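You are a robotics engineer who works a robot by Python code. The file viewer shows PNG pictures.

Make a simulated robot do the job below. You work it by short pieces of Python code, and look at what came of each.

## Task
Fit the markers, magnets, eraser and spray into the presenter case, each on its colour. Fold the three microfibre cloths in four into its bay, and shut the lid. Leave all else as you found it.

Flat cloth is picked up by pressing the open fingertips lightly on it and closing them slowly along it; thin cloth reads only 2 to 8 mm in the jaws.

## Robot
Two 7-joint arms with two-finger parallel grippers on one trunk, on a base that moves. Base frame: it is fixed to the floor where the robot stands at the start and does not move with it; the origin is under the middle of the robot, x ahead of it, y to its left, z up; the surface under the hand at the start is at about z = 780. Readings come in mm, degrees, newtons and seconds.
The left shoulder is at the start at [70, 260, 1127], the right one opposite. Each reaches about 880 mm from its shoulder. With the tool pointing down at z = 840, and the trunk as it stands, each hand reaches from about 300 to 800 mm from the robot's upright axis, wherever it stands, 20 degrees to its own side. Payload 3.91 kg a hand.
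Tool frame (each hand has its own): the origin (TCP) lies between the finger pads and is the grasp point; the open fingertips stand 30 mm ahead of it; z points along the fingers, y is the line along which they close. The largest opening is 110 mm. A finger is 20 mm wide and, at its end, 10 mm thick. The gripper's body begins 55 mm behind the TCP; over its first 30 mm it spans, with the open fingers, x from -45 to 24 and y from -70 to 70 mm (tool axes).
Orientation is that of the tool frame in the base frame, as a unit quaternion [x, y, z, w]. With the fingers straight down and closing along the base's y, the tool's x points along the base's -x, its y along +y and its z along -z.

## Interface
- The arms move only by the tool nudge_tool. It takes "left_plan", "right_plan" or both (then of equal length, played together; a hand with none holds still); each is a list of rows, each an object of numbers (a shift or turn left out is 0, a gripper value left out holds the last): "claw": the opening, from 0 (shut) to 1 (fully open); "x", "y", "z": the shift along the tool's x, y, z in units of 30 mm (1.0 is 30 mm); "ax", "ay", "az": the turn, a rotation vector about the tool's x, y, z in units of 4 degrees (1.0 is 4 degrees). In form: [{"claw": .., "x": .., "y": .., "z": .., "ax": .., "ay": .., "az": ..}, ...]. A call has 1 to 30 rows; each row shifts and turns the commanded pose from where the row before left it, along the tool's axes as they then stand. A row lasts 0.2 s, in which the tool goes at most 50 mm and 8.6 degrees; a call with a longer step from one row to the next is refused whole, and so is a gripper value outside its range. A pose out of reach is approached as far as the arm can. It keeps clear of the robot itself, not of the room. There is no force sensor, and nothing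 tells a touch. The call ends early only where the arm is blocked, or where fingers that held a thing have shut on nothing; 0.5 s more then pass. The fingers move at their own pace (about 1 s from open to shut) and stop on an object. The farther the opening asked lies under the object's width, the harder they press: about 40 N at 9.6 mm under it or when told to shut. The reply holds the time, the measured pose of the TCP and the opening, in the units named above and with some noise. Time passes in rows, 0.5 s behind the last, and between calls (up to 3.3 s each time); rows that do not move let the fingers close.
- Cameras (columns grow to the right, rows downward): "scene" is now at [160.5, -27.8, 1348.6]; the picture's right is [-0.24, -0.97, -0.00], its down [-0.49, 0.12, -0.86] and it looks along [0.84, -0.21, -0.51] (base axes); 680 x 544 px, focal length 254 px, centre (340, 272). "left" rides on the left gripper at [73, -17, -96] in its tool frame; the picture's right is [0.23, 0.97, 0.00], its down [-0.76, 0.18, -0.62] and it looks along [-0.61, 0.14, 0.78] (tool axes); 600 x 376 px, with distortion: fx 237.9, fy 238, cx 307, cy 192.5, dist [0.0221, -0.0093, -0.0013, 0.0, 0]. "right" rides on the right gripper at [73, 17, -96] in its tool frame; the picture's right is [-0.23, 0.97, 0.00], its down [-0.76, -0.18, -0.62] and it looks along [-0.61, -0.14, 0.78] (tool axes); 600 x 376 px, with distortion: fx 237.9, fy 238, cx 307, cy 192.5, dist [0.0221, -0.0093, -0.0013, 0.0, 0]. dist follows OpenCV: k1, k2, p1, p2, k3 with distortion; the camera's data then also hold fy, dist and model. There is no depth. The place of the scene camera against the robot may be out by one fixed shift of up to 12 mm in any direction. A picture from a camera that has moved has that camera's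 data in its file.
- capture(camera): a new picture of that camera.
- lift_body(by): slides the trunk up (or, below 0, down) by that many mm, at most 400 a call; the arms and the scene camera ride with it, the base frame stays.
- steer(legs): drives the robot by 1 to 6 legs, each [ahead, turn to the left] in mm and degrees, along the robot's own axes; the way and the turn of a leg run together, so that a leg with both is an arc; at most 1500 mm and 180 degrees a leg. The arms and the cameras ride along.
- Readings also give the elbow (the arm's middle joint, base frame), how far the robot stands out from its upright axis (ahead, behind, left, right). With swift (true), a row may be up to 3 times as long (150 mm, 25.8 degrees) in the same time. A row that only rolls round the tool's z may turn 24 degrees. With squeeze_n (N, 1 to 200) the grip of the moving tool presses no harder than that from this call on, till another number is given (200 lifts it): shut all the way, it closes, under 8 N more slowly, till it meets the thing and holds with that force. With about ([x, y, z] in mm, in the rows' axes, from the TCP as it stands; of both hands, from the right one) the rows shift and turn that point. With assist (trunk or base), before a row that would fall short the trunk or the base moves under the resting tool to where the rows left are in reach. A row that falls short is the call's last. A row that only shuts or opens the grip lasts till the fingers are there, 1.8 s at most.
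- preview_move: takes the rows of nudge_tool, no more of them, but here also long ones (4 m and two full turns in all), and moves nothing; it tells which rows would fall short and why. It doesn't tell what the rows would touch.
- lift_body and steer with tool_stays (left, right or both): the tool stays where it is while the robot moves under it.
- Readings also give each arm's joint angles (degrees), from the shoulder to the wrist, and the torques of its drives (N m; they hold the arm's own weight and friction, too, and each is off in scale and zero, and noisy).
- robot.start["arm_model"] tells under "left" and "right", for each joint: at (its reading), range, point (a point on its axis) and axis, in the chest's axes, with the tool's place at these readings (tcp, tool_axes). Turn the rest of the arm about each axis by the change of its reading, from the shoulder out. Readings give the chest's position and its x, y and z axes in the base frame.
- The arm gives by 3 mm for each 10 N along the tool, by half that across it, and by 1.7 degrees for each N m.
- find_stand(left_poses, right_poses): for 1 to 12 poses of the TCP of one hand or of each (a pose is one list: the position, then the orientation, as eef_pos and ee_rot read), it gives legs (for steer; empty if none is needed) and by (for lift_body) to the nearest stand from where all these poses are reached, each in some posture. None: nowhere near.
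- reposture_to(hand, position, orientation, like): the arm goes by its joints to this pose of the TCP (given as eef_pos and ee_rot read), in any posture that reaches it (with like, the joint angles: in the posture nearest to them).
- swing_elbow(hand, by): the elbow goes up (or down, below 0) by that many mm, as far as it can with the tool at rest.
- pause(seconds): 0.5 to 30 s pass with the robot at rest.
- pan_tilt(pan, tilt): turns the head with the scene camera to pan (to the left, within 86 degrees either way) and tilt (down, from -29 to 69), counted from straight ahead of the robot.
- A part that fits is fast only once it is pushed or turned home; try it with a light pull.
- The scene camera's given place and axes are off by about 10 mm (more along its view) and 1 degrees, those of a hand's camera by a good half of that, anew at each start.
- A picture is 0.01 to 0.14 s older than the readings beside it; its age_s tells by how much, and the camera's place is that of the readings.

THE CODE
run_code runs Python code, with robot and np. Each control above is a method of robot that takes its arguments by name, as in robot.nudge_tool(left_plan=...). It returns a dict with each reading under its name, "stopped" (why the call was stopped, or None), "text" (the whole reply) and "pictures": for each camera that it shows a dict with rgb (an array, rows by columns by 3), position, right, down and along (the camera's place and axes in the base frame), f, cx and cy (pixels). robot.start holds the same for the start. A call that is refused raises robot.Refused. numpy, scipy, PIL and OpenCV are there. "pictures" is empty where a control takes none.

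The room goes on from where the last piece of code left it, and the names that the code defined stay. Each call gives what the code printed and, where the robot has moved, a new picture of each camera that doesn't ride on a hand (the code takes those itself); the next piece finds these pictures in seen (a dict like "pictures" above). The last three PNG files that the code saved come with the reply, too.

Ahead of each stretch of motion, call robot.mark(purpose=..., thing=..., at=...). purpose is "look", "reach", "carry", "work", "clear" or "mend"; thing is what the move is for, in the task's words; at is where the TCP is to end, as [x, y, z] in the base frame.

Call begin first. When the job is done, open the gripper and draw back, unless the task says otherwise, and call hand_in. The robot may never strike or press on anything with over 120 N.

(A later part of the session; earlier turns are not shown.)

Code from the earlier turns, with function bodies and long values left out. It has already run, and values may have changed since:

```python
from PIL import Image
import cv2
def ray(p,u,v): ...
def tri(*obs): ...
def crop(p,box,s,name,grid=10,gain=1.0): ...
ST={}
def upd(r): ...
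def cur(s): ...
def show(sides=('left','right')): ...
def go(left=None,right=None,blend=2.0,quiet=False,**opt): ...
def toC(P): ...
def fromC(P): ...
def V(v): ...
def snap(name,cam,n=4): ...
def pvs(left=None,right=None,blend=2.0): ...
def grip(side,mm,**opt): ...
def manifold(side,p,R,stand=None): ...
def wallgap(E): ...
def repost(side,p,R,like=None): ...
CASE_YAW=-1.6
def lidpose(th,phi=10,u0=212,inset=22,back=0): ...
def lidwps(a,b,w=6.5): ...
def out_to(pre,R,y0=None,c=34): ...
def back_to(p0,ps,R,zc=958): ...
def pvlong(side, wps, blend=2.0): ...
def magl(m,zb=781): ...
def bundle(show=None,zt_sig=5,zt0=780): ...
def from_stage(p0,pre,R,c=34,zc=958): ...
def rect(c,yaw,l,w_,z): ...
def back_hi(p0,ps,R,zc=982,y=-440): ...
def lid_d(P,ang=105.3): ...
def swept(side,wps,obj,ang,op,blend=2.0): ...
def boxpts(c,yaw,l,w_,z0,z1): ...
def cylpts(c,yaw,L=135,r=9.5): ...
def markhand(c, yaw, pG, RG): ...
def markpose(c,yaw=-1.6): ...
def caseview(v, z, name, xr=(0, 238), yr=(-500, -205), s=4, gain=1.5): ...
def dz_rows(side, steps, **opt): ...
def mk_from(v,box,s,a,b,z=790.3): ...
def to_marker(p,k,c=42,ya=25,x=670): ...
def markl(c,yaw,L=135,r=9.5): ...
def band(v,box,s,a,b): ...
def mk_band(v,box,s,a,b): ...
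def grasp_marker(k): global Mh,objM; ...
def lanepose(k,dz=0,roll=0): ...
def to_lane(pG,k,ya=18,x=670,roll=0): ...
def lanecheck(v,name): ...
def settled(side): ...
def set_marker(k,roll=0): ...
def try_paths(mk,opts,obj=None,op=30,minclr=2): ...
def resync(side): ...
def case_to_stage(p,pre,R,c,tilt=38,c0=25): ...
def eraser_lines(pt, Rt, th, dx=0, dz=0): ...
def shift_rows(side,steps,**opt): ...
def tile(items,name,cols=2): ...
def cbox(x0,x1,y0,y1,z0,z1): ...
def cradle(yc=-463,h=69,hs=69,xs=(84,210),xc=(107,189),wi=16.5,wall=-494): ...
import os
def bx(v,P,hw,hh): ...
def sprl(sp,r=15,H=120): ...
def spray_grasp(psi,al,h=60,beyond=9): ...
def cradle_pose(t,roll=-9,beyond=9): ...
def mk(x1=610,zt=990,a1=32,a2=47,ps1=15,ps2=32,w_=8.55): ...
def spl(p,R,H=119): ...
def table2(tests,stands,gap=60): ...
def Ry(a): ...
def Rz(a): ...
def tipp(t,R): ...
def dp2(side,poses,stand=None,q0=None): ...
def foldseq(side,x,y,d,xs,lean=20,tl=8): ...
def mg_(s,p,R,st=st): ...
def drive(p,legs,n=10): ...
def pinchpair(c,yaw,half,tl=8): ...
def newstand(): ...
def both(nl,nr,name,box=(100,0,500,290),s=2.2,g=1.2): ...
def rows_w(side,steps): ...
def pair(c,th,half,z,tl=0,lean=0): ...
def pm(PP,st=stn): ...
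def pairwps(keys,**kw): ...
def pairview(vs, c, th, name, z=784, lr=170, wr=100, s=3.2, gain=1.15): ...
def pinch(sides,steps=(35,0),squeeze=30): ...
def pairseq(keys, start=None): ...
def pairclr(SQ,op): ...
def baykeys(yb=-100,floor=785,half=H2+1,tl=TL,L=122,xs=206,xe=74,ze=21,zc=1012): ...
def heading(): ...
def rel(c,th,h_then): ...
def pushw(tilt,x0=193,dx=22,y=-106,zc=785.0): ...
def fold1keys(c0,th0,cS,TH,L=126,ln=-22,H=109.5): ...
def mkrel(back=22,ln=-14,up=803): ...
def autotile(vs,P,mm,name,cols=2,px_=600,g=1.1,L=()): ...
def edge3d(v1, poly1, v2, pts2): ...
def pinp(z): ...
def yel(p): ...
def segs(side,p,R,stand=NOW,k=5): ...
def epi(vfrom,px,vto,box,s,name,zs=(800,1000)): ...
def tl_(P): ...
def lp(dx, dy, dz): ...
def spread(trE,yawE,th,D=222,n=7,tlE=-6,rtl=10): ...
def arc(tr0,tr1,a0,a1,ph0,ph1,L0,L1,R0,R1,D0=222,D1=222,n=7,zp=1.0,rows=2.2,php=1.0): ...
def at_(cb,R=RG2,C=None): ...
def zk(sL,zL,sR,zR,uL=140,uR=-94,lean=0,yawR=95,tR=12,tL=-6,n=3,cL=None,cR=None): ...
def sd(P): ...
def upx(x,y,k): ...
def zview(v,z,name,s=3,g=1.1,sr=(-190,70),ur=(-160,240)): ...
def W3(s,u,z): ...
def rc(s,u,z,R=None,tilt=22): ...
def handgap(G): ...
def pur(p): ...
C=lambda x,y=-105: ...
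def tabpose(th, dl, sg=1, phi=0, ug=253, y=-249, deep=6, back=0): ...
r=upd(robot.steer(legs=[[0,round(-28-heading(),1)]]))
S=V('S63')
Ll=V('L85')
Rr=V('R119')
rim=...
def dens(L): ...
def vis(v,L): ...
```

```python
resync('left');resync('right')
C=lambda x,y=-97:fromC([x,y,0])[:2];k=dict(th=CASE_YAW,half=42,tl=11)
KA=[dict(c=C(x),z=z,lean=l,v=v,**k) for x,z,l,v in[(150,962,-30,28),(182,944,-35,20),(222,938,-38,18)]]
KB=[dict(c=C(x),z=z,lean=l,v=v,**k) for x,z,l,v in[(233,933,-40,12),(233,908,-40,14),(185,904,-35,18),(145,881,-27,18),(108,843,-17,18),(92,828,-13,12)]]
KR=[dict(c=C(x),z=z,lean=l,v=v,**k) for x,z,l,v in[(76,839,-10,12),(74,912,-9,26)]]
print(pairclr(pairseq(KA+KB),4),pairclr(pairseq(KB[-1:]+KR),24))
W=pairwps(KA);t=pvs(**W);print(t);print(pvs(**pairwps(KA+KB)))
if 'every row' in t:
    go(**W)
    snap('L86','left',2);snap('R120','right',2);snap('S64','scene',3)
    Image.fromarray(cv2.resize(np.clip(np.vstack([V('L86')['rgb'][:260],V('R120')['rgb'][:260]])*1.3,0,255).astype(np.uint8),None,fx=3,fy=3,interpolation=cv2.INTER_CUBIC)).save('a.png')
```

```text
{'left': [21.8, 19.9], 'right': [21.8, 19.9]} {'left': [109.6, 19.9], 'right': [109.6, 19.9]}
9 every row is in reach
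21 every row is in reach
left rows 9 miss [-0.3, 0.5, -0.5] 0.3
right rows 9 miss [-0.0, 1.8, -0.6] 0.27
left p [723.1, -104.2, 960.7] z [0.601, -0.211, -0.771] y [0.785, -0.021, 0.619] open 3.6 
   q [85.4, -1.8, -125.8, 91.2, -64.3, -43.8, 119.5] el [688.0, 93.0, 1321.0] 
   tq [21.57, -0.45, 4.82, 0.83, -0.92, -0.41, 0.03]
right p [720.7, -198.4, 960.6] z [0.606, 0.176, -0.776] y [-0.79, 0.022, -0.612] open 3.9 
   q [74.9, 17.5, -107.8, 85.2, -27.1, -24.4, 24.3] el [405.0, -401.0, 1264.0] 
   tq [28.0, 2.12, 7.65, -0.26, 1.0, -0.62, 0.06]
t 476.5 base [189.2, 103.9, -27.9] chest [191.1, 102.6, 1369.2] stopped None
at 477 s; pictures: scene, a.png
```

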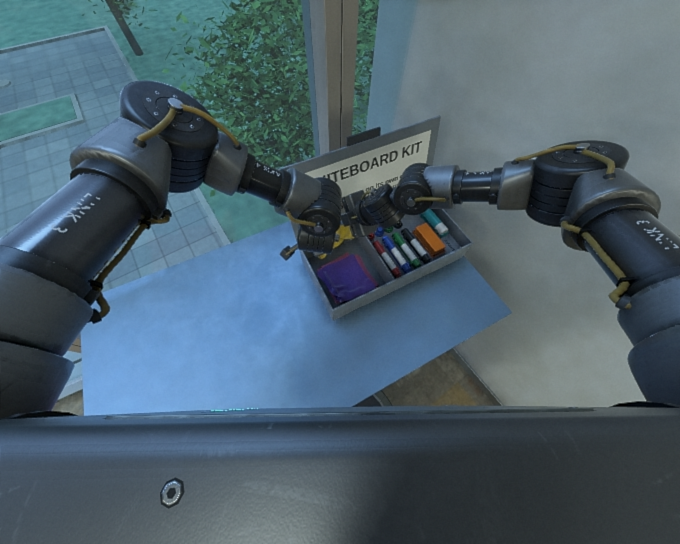

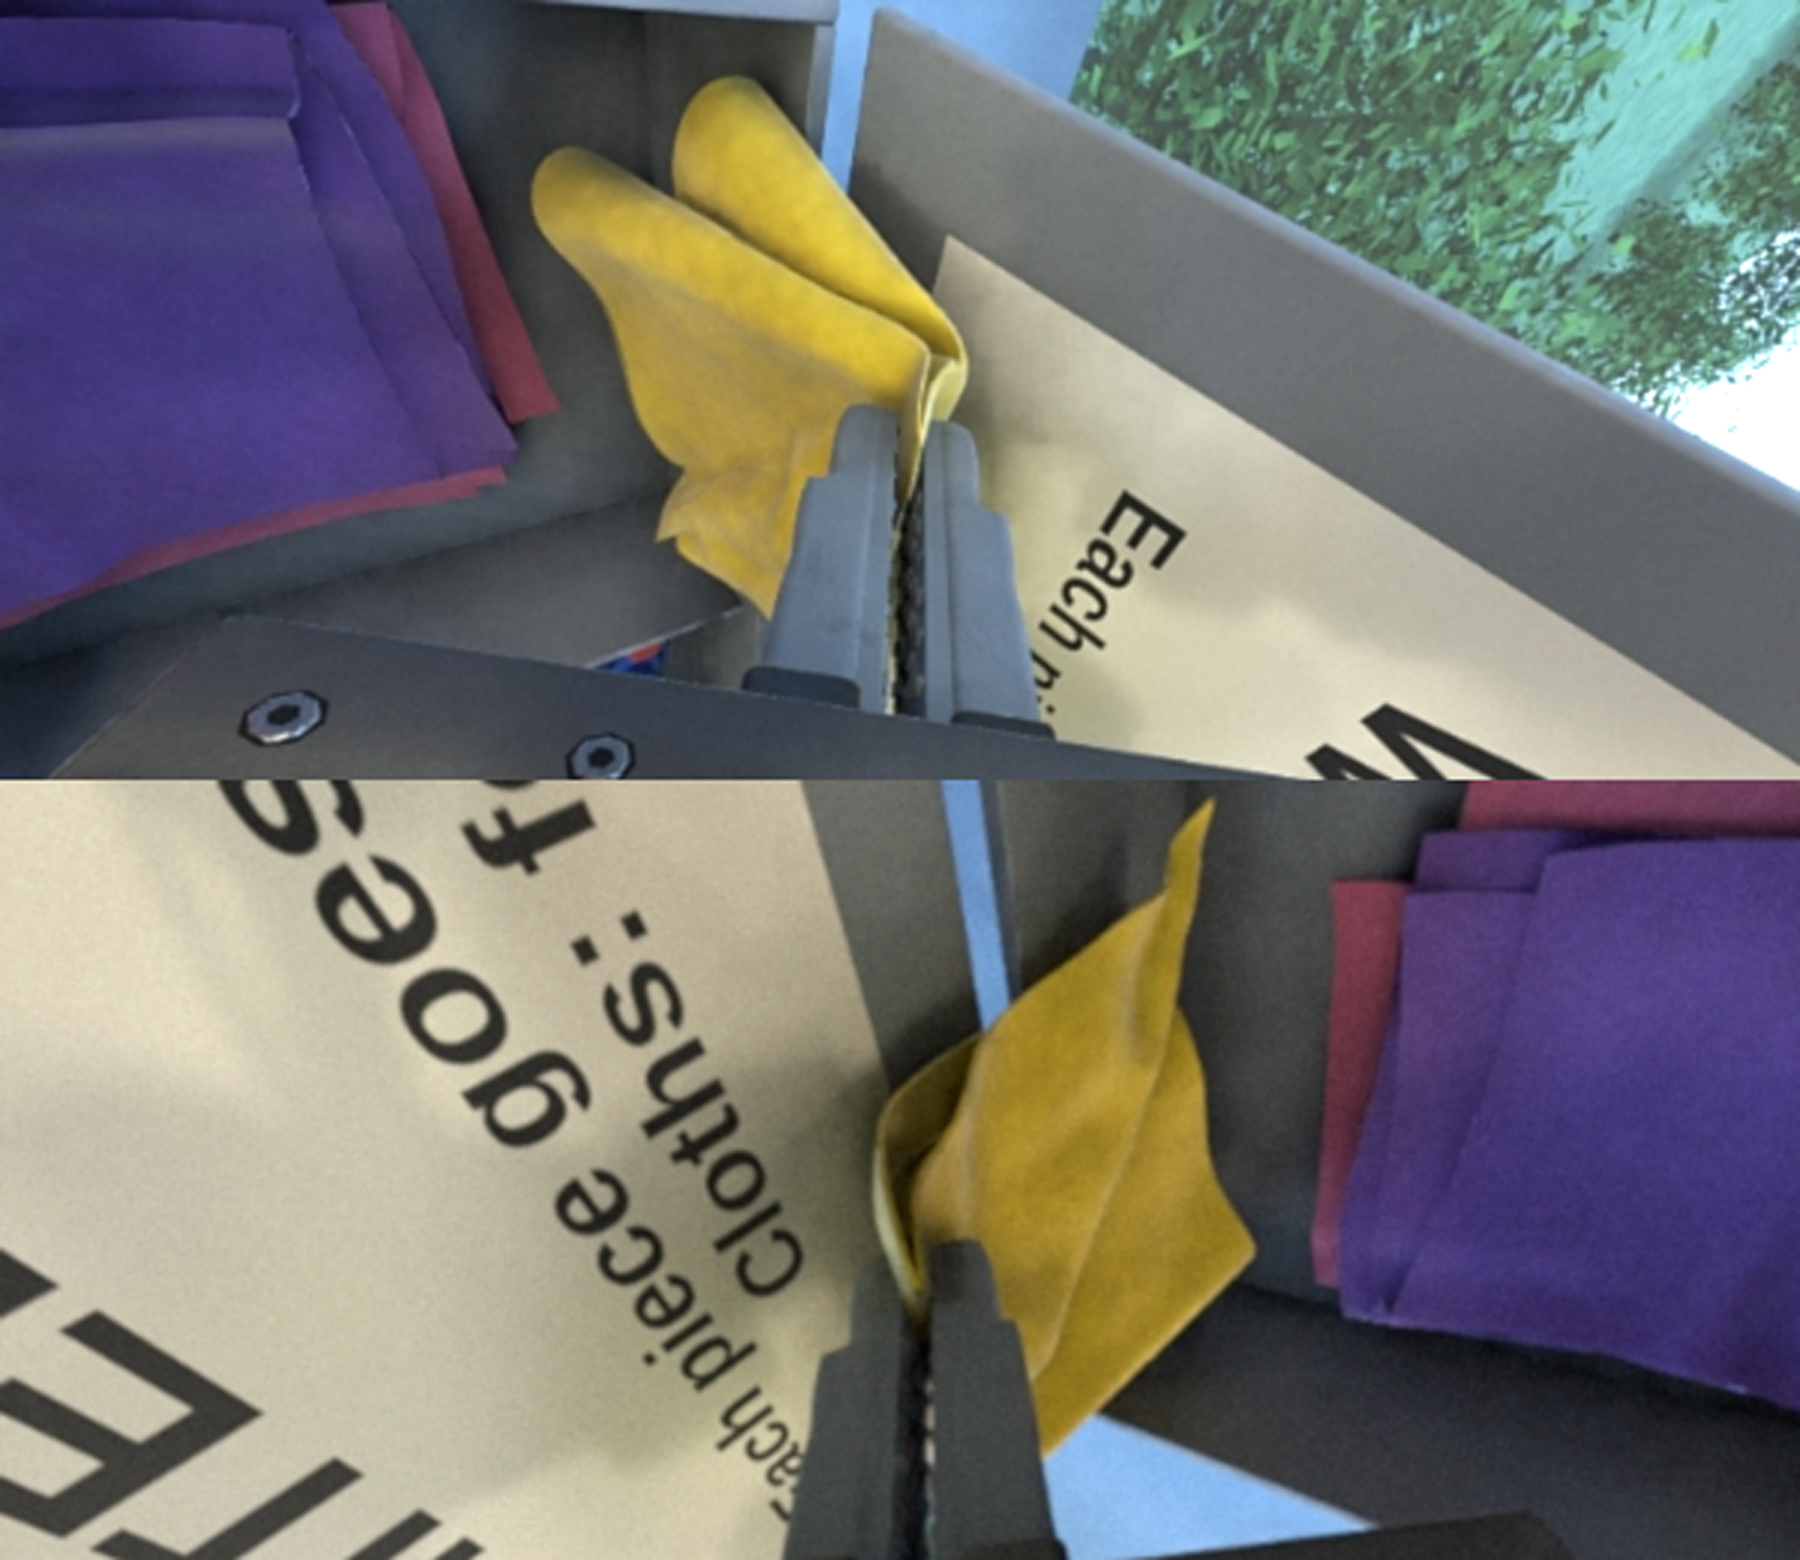

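```python
Ll=V('L86');Rr=V('R120')
for n,o in dict(near=[(Ll,178,62),(Rr,418,156)],near2=[(Ll,188,50),(Rr,405,130)],Bc=[(Rr,404,6),(Ll,219,180)],hem=[(Rr,395,80),(Ll,222,148)],pfr=[(Rr,473,17),(Ll,171,154)],ptop=[(Rr,515,25),(Ll,146,159)]).items():
    X,e=tri(*o);print(n,(toC(X)+[0,0,780]).round(),e)
for x in(200,215,228): 
    o,d=ray(Ll,240,26);oc=toC(o);dc=toC(o+d)-oc;print('far tube at x',x,(oc+dc*(x-oc[0])/dc[0]+[0,0,780]).round())
```

```text
near [190. -58. 822.] [0.9, 0.9]
near2 [210. -63. 793.] [3.1, 3.1]
Bc [ 209. -186.  834.] [0.7, 0.7]
hem [ 214. -139.  833.] [1.9, 1.9]
pfr [ 175. -166.  797.] [0.9, 0.9]
ptop [ 150. -162.  800.] [0.4, 0.4]
far tube at x 200 [200.  -4. 902.]
far tube at x 215 [215. -15. 871.]
far tube at x 228 [228. -25. 845.]
at 477 s; pictures: none, as the robot has not moved
```

```python
resync('left');resync('right')
KB=[dict(c=C(x),z=z,lean=l,v=v,**k) for x,z,l,v in[(228,923,-40,10),(198,918,-38,16),(160,906,-33,18),(120,879,-26,18),(88,845,-17,18),(73,832,-13,12)]]
KR=[dict(c=C(x),z=z,lean=l,v=v,**k) for x,z,l,v in[(58,843,-10,12),(56,912,-9,26)]]
print(pairclr(pairseq(KB),4),pairclr(pairseq(KB[-1:]+KR),24))
W=pairwps(KB);t=pvs(**W);print(t)
if 'every row' in t:
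    go(**W)
    snap('L87','left',2);snap('R121','right',2);snap('S65','scene',3)
    Image.fromarray(cv2.resize(np.clip(np.vstack([V('L87')['rgb'][:280],V('R121')['rgb'][:280]])*1.3,0,255).astype(np.uint8),None,fx=3,fy=3,interpolation=cv2.INTER_CUBIC)).save('a.png')
    crop(V('S65'),(280,200,420,330),8,'b.png',gain=1.4,grid=10)
```

```text
{'left': [17.9, 25.5], 'right': [17.9, 25.5]} {'left': [129.0, 25.5], 'right': [129.0, 25.5]}
14 every row is in reach
left rows 14 miss [0.2, 0.5, 0.2] 0.41
right rows 14 miss [0.3, 1.1, 0.0] 0.39
left p [586.2, -100.4, 860.9] z [0.221, -0.199, -0.955] y [0.973, -0.022, 0.229] open 3.6 
   q [70.6, -0.4, -118.2, 89.5, -56.6, -35.9, 112.8] el [671.0, 110.0, 1229.0] 
   tq [19.02, -1.98, 5.12, 2.67, -0.46, 0.06, 0.01]
right p [583.6, -195.2, 860.7] z [0.233, 0.184, -0.955] y [-0.972, 0.028, -0.232] open 3.7 
   q [70.1, 18.5, -113.1, 88.8, -41.8, -18.3, 36.1] el [390.0, -402.0, 1232.0] 
   tq [25.92, 3.06, 5.89, 0.22, -0.22, -0.54, 0.11]
t 479.8 base [189.2, 103.9, -27.9] chest [191.2, 102.8, 1368.8] stopped None
at 480 s; pictures: scene, a.png, b.png
```

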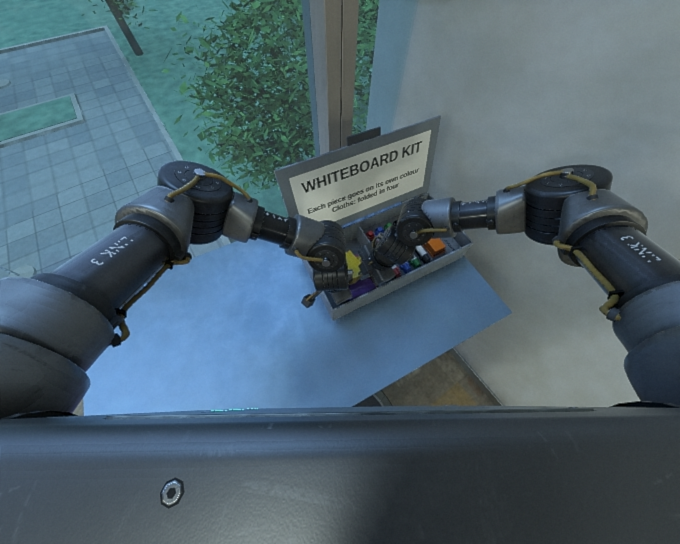

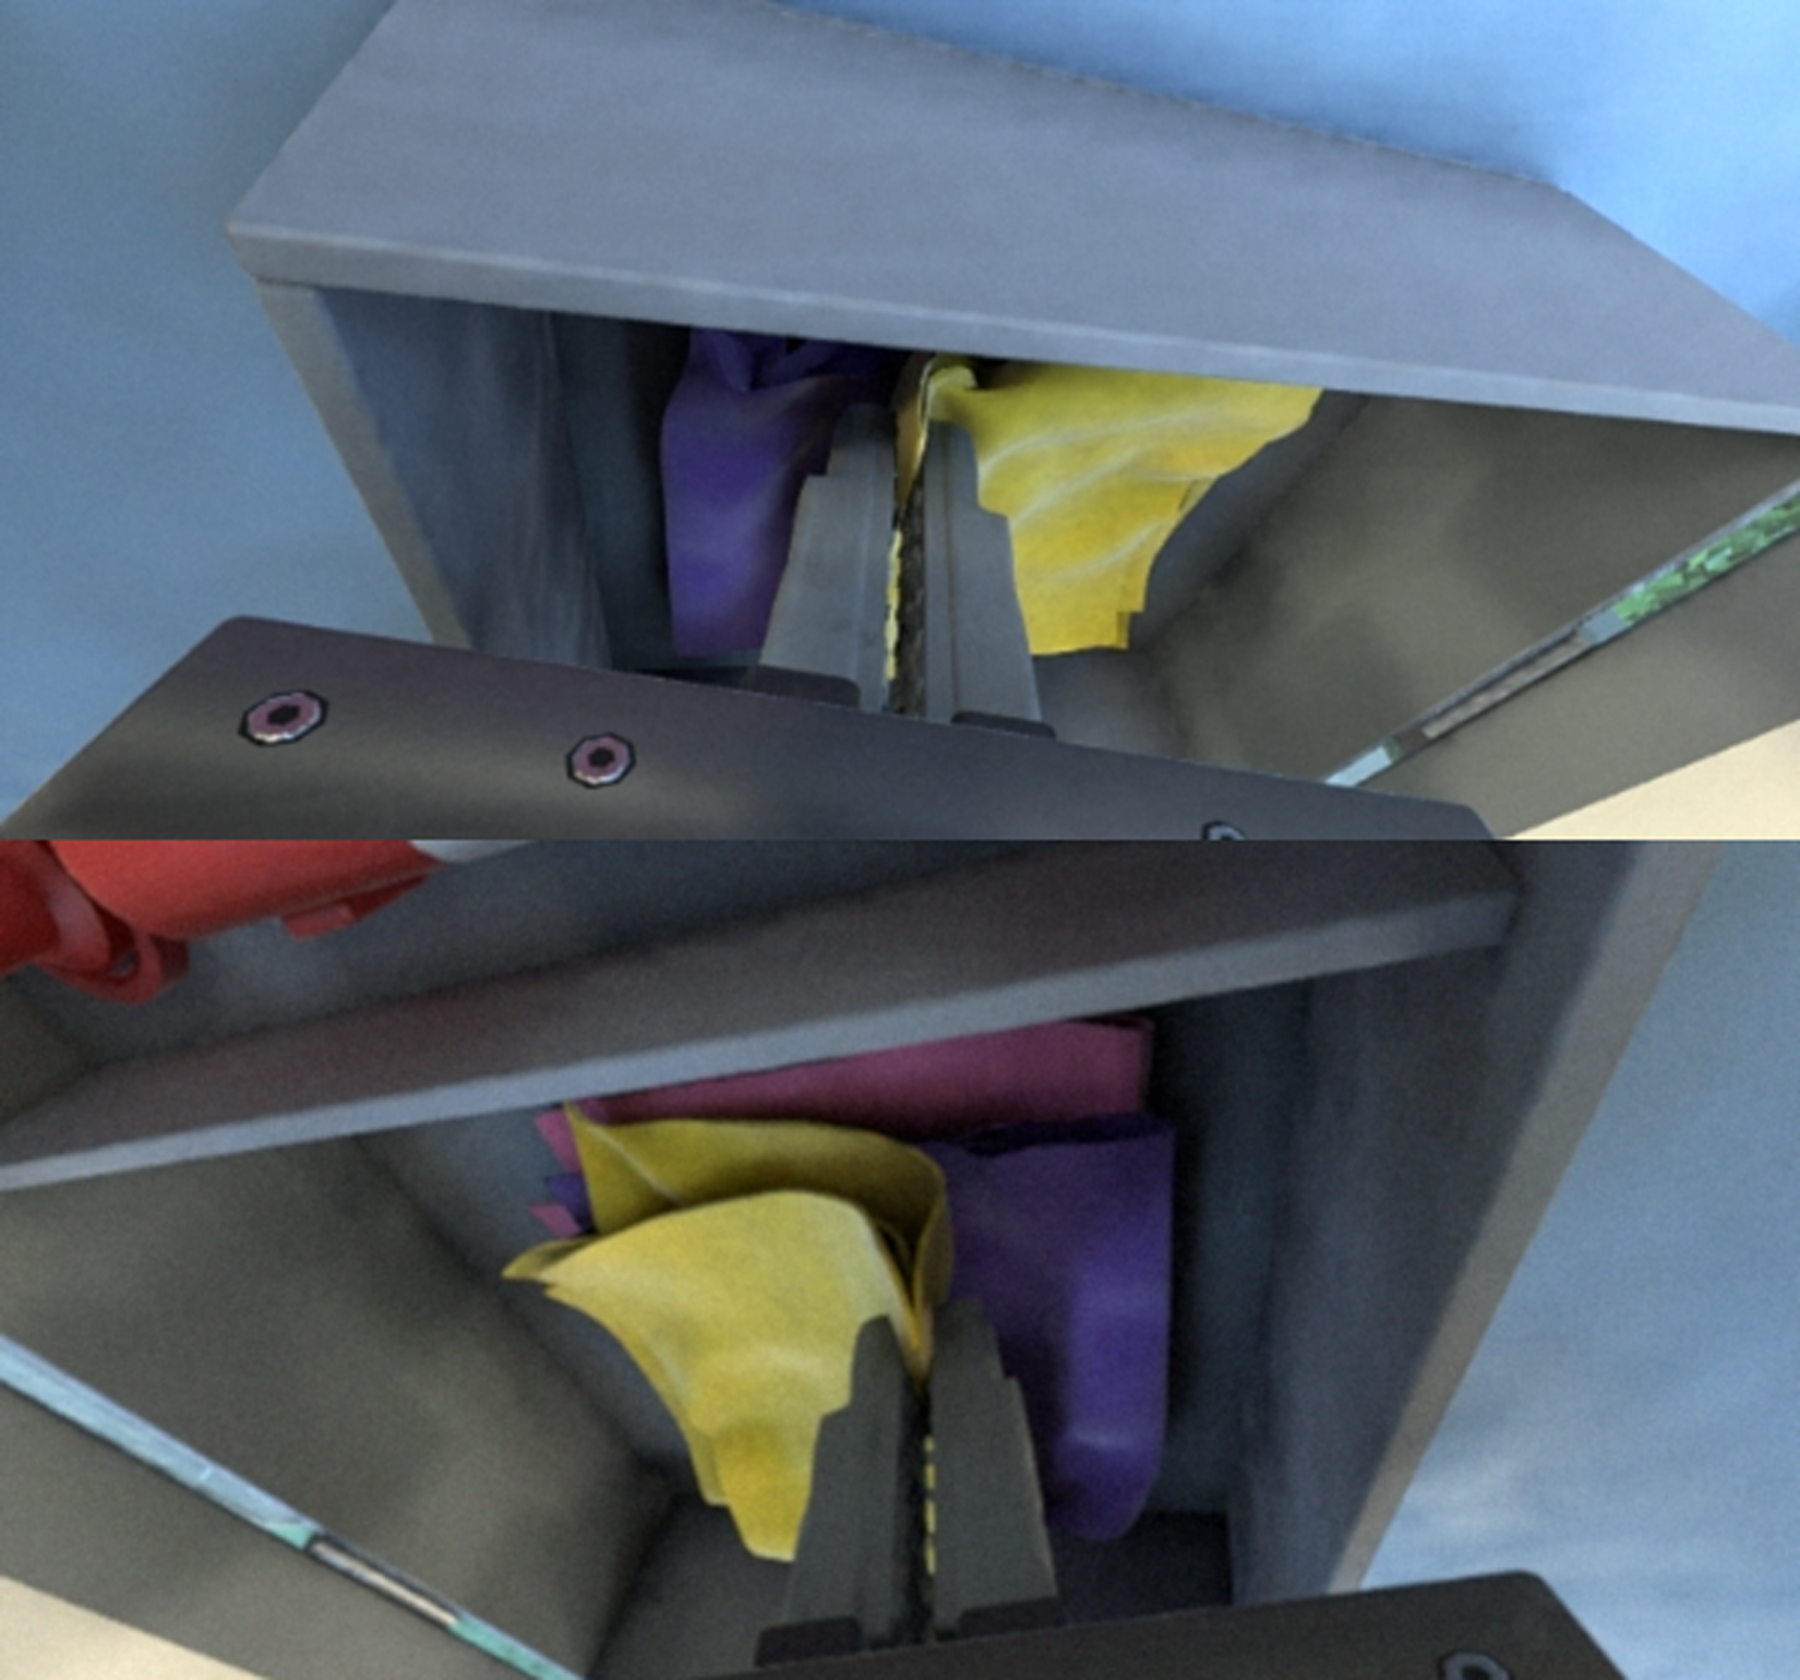

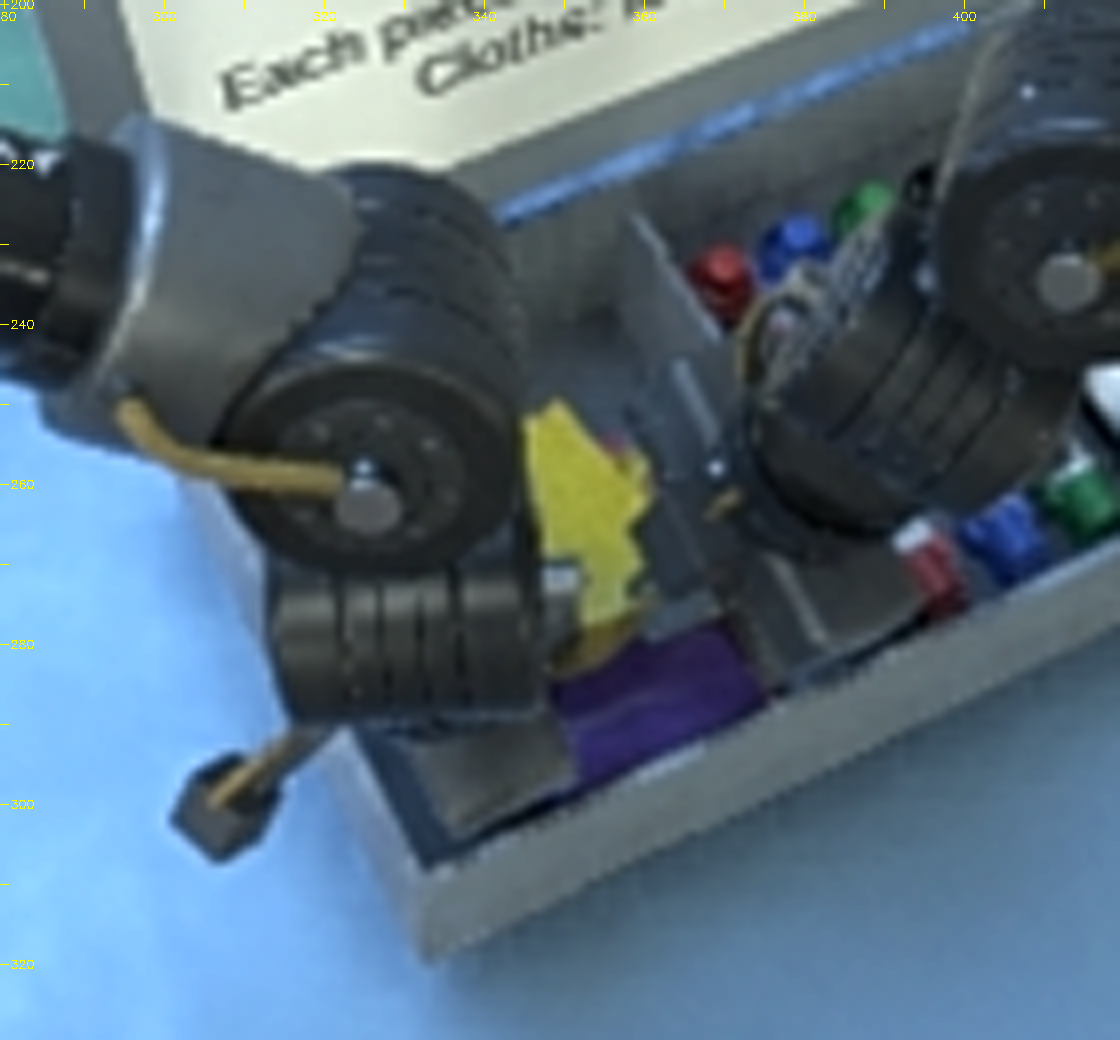

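```python
resync('left');resync('right')
robot.mark(purpose='clear',thing='yellow microfibre cloth',at=pair(C(56),CASE_YAW,42,925,11,-9)['left'][0].round().tolist())
grip(['left','right'],23)
KR=[dict(c=C(x),z=z,lean=l,v=v,**k) for x,z,l,v in[(57,841,-10,10),(54,872,-9,20)]]+[dict(c=C(70),z=935,lean=-6,v=26,th=CASE_YAW,half=52,tl=11,claw=50)]
W=pairwps(KR);t=pvs(**W);print(t,pairclr(pairseq(KR[:2]),24),pairclr(pairseq(KR[1:]),50))
if 'every row' in t:
    go(**W,quiet=True)
    snap('L88','left',3);snap('R122','right',3);snap('S66','scene',3)
    Image.fromarray(cv2.resize(np.clip(np.vstack([V('L88')['rgb'][:260],V('R122')['rgb'][:260]])*1.3,0,255).astype(np.uint8),None,fx=3,fy=3,interpolation=cv2.INTER_CUBIC)).save('a.png')
```

```text
grip {'left': 22.4, 'right': 22.8} None
8 every row is in reach {'left': [141.5, 21.1], 'right': [141.5, 21.1]} {'left': [146.9, 15.6], 'right': [146.9, 15.6]}
left rows 8 miss [-1.0, 0.1, 0.5] 0.46
right rows 8 miss [0.5, 0.7, 0.4] 0.3
at 483 s; pictures: scene, a.png
```

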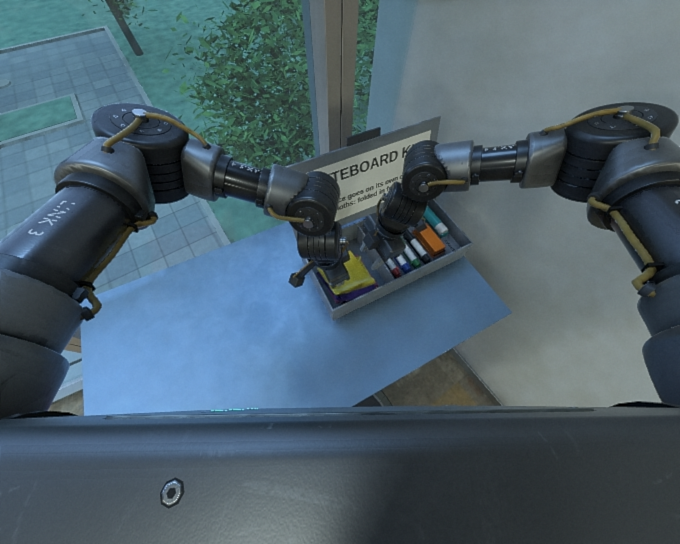

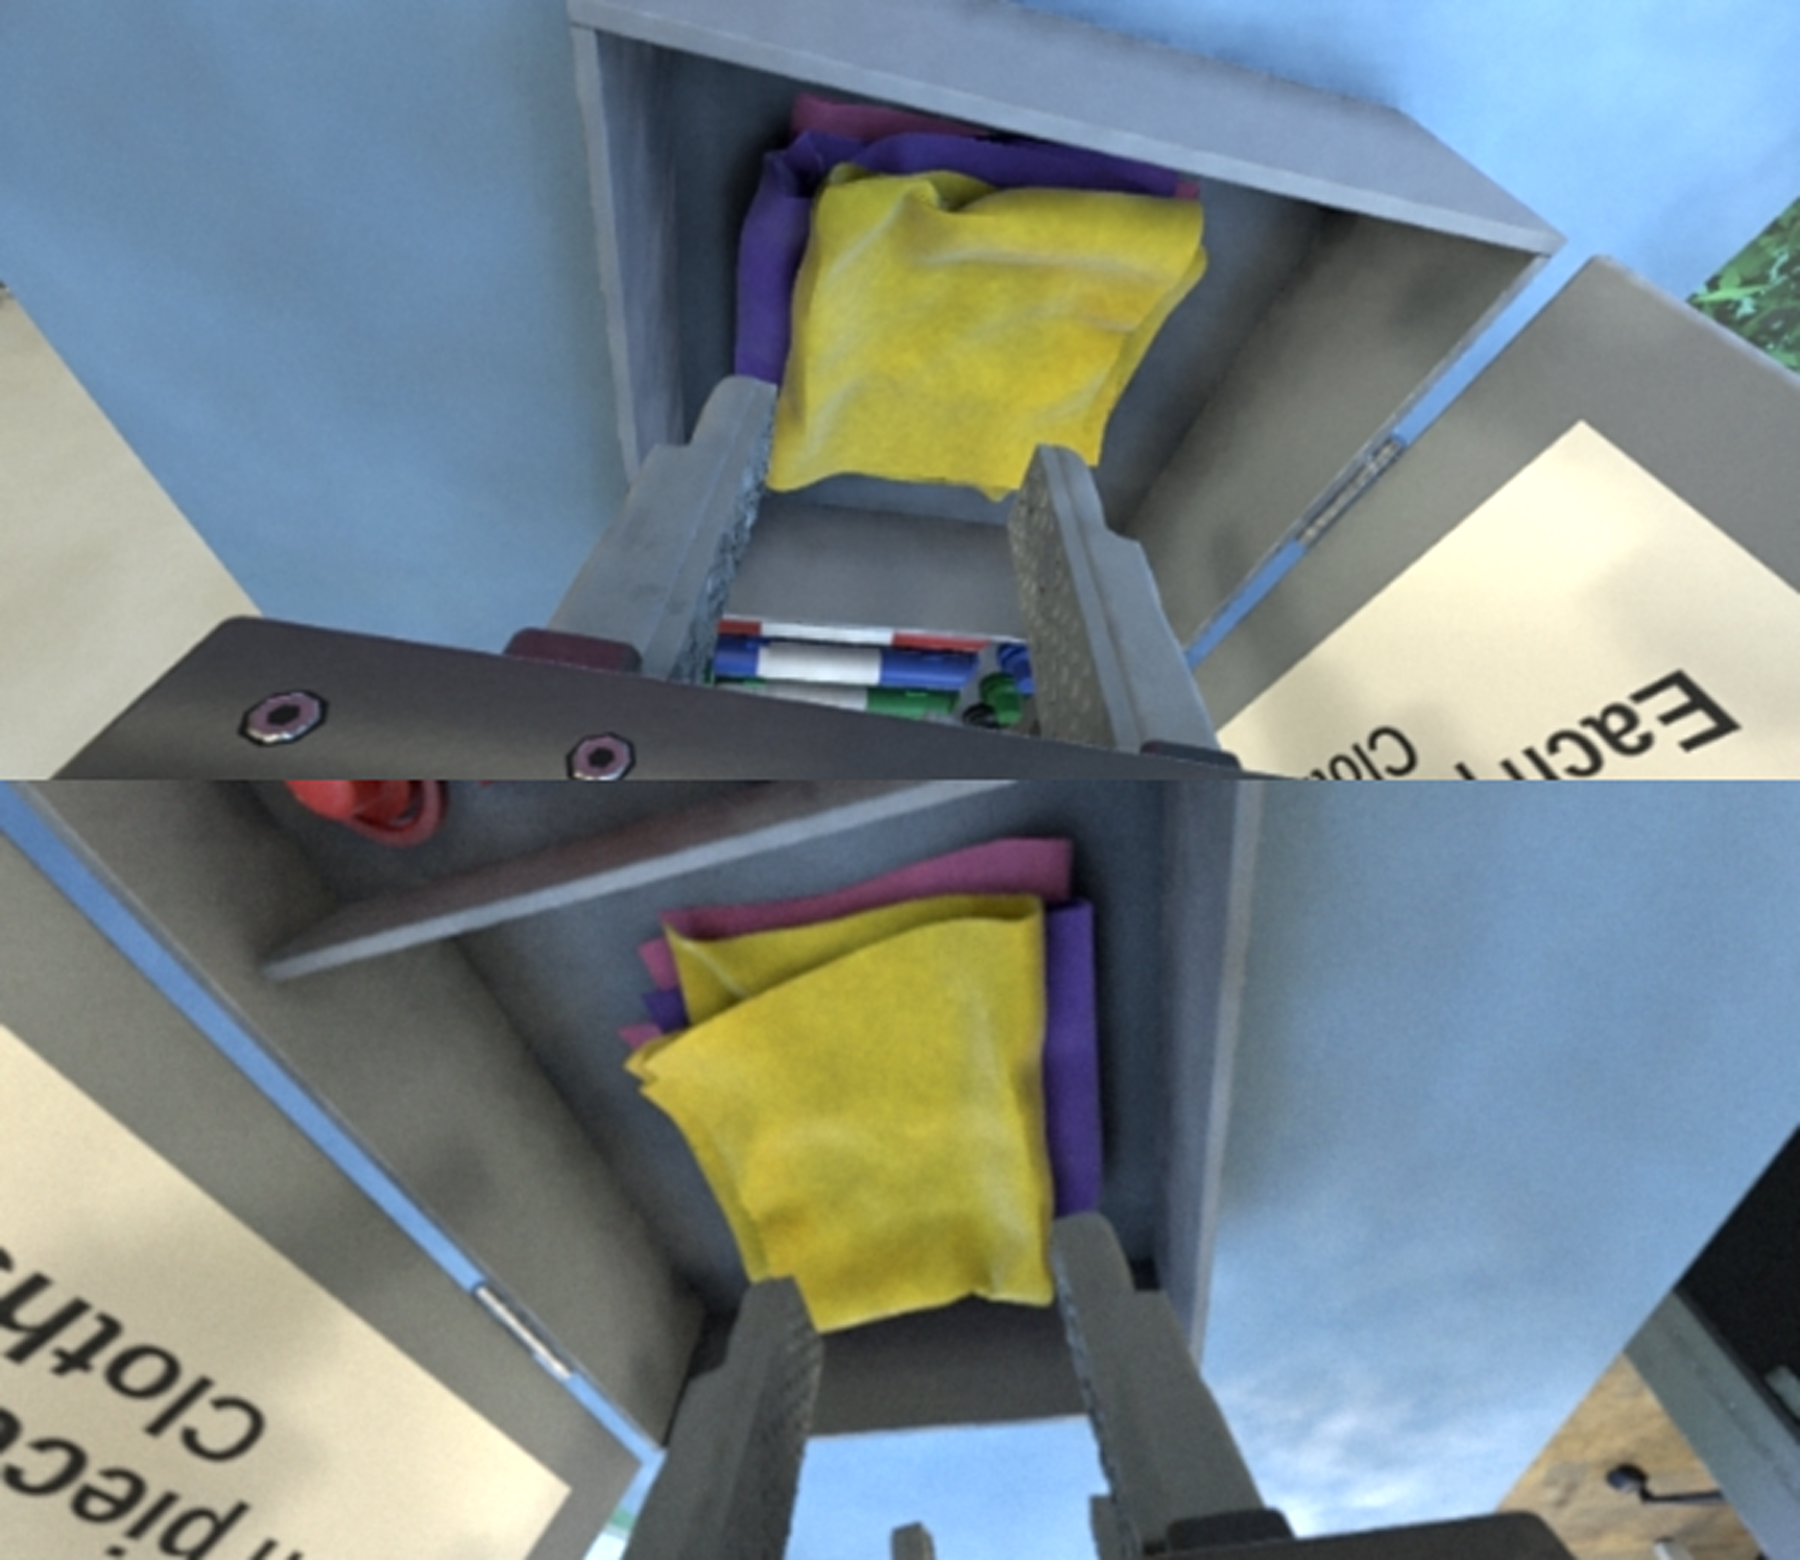

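```python
Ll=V('L88');Rr=V('R122')
for n,o in dict(Bc=[(Rr,221,46),(Ll,333,166)],nr=[(Rr,346,41),(Ll,257,162)],nl=[(Rr,350,174),(Ll,278,56)],fl=[(Rr,273,183),(Ll,399,68)],fr=[(Rr,209,96),(Ll,366,154)],kink=[(Rr,325,172),(Ll,310,60)]).items():
    X,e=tri(*o);print(n,(toC(X)+[0,0,780]).round(),e)
A=caseview('R122',28,None,yr=(-215,0),s=3.6,gain=1.5);B=caseview('L88',28,None,yr=(-215,0),s=3.6,gain=1.5)
caseview('R122',25,'a.png',yr=(-215,0),s=4,gain=1.5);caseview('L88',30,'b.png',yr=(-215,0),s=4,gain=1.5)
crop(Rr,(190,10,380,200),7,'c.png',gain=1.5,grid=10)
```

```text
Bc [ 156. -185.  795.] [0.1, 0.1]
nr [  43. -173.  818.] [2.4, 2.4]
nl [ 52. -34. 837.] [1.9, 1.9]
fl [157. -24. 830.] [3.1, 3.1]
fr [ 189. -146.  805.] [0.4, 0.4]
kink [ 81. -35. 829.] [0.2, 0.2]
at 483 s; pictures: a.png, b.png, c.png
```

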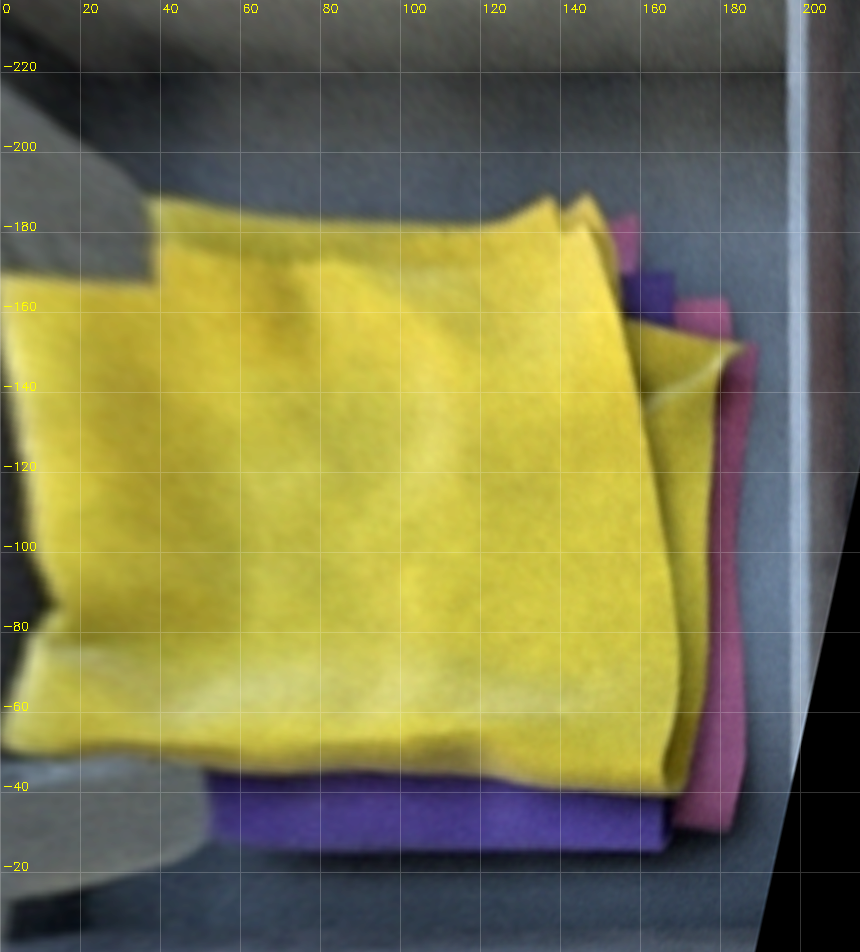

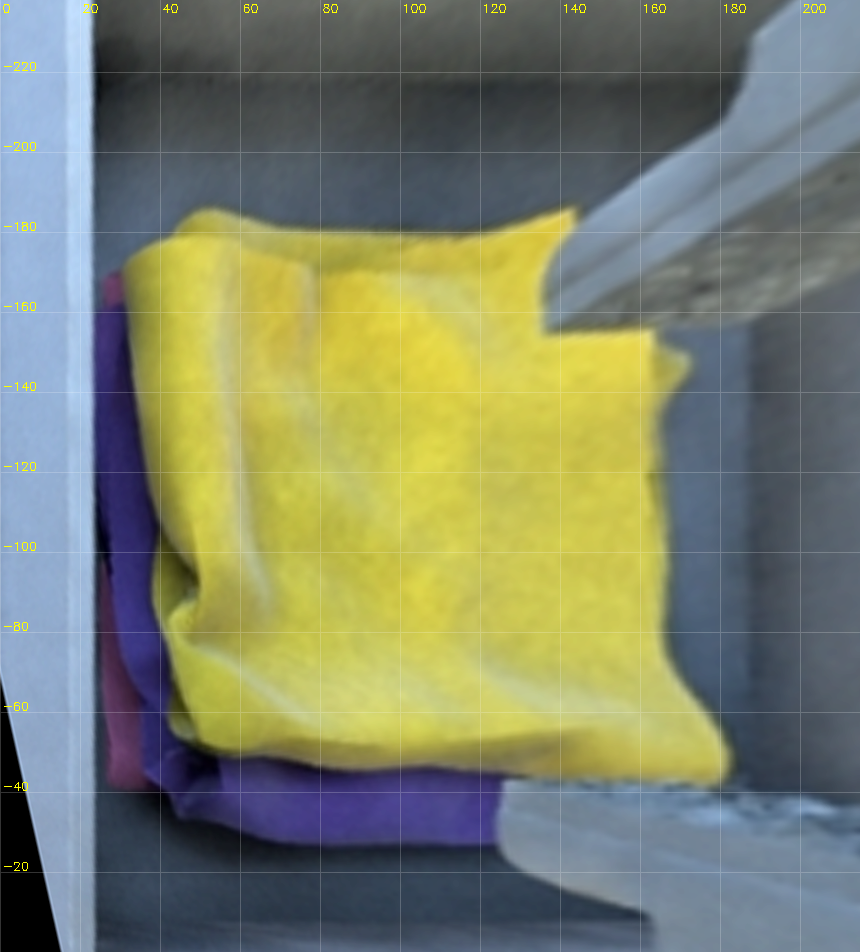

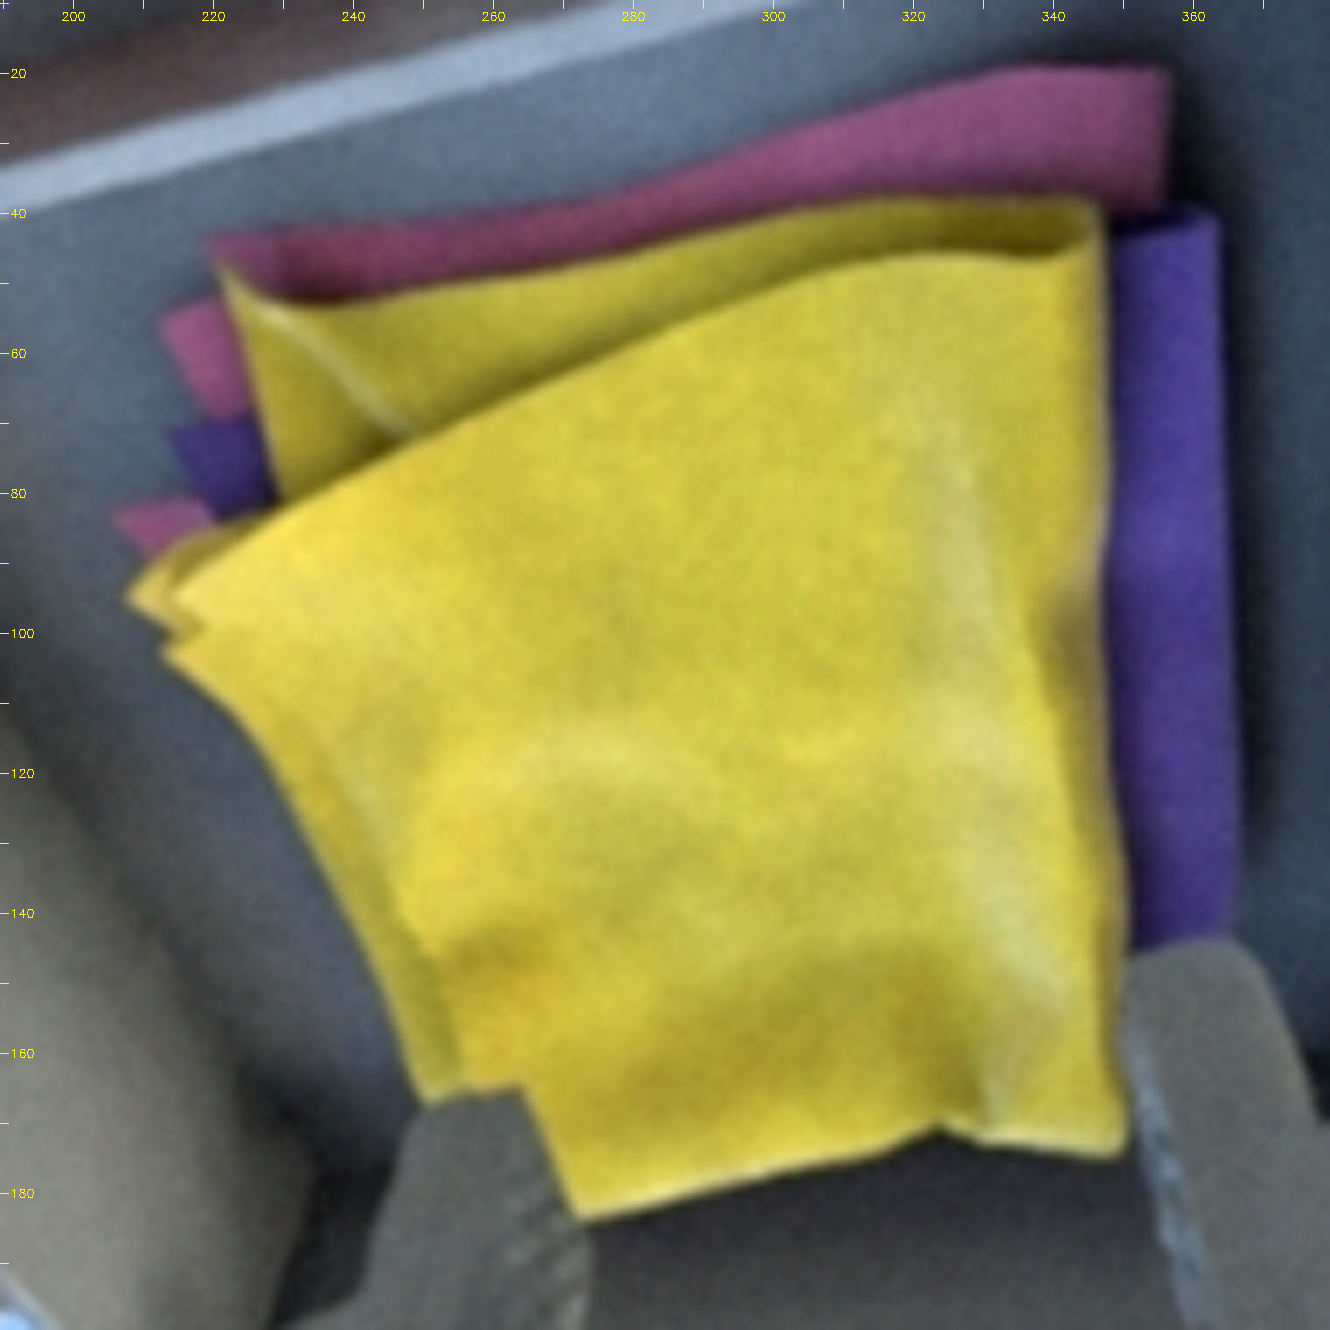

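```python
resync('left');resync('right');show()
p=snap('S67','scene')
Image.fromarray(cv2.resize(p['rgb'],None,fx=2,fy=2,interpolation=cv2.INTER_CUBIC)).save('s.png')
```

```text
left p [585.9, -92.1, 964.8] z [0.102, -0.188, -0.977] y [0.993, -0.032, 0.11] open 49.6 
   q [81.1, 4.6, -109.4, 103.7, -66.7, -24.5, 122.1] el [705.0, 127.0, 1301.0] 
   tq [19.98, -2.44, 7.07, 1.34, 0.23, -0.18, 0.1]
right p [583.6, -206.2, 964.7] z [0.104, 0.191, -0.976] y [-0.995, 0.024, -0.101] open 50.5 
   q [82.2, 19.2, -108.7, 96.3, -57.4, -6.7, 47.8] el [407.0, -415.0, 1310.0] 
   tq [25.82, -0.15, 7.26, 0.08, 0.27, 0.04, -0.01]
t 482.8 base [189.2, 103.9, -27.9] chest [191.0, 102.6, 1369.5] stopped None
at 483 s; pictures: s.png
```

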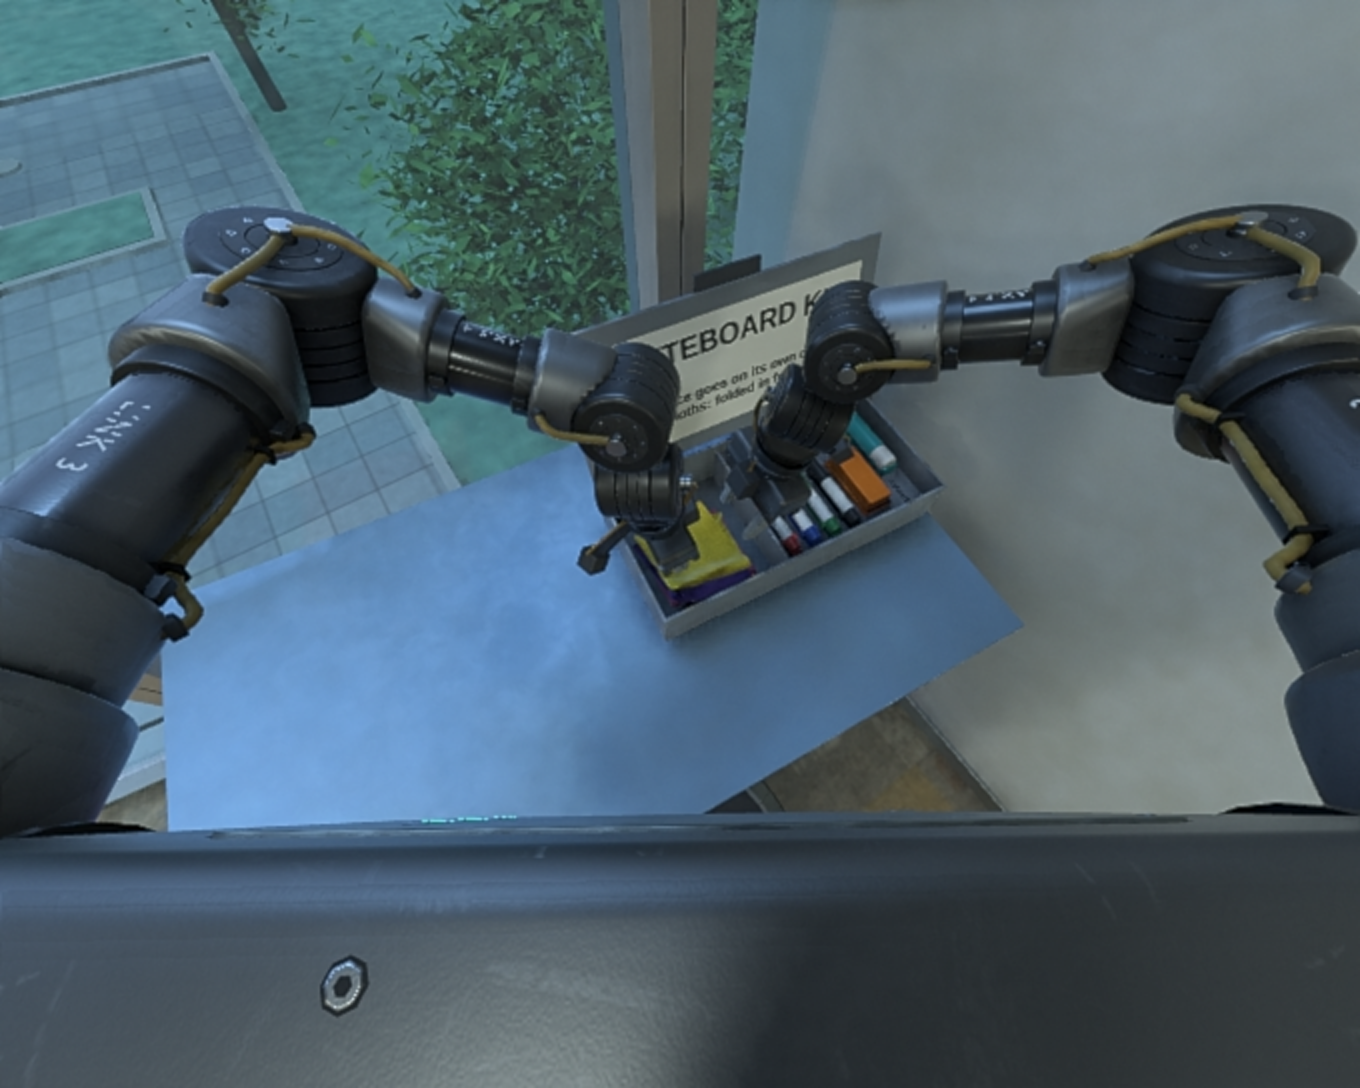

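```python
NOW2=(191,102.6,-27.9,1369.5)
q0=np.array(ST['right_joint angles'])
import itertools
res=[]
for d0,d1,ph0,ph1,y in itertools.product([20,30],[-20,-28],[0,15,-15],[0,15,-15],[-230,-265]):
    poses=[tabpose(t,d1+(d0-d1)*t/105.3,sg=-1,phi=ph1+(ph0-ph1)*t/105.3,y=y) for t in np.linspace(105.3,0,16)]
    m,Q,E=dp2('right',poses,NOW2)
    res.append((m,d0,d1,ph0,ph1,y))
res.sort(reverse=True)
for r in res[:20]: print(np.round(r,1))
print([np.round(r,1).tolist() for r in res if r[3]==0 and r[4]==0])
```

```text
[   9.   30.  -28.    0.  -15. -230.]
[   8.6   30.   -20.     0.   -15.  -230. ]
[   7.9   30.   -28.   -15.     0.  -230. ]
[   7.9   30.   -28.   -15.   -15.  -230. ]
[   7.6   30.   -20.   -15.   -15.  -230. ]
[   6.8   30.   -20.    15.    15.  -265. ]
[   5.8   30.   -20.   -15.     0.  -230. ]
[   5.1   30.   -28.    15.    15.  -265. ]
[   3.5   30.   -28.     0.   -15.  -265. ]
[   2.2   30.   -20.     0.   -15.  -265. ]
[   2.2   30.   -28.     0.     0.  -265. ]
[   1.1   30.   -20.     0.     0.  -265. ]
[   0.8   30.   -28.   -15.   -15.  -265. ]
[   0.4   30.   -28.    15.   -15.  -230. ]
[  -1   30  -20   15   15 -230]
[  -1   30  -20   15    0 -230]
[  -1   30  -20   15    0 -265]
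[  -1   30  -20   15  -15 -230]
[  -1   30  -20   15  -15 -265]
[  -1   30  -20    0   15 -230]
[[2.2, 30.0, -28.0, 0.0, 0.0, -265.0], [1.1, 30.0, -20.0, 0.0, 0.0, -265.0], [-1, 30, -20, 0, 0, -230], [-1, 30, -28, 0, 0, -230], [-1, 20, -20, 0, 0, -230], [-1, 20, -20, 0, 0, -265], [-1, 20, -28, 0, 0, -230], [-1, 20, -28, 0, 0, -265]]
at 483 s; pictures: none, as the robot has not moved
```

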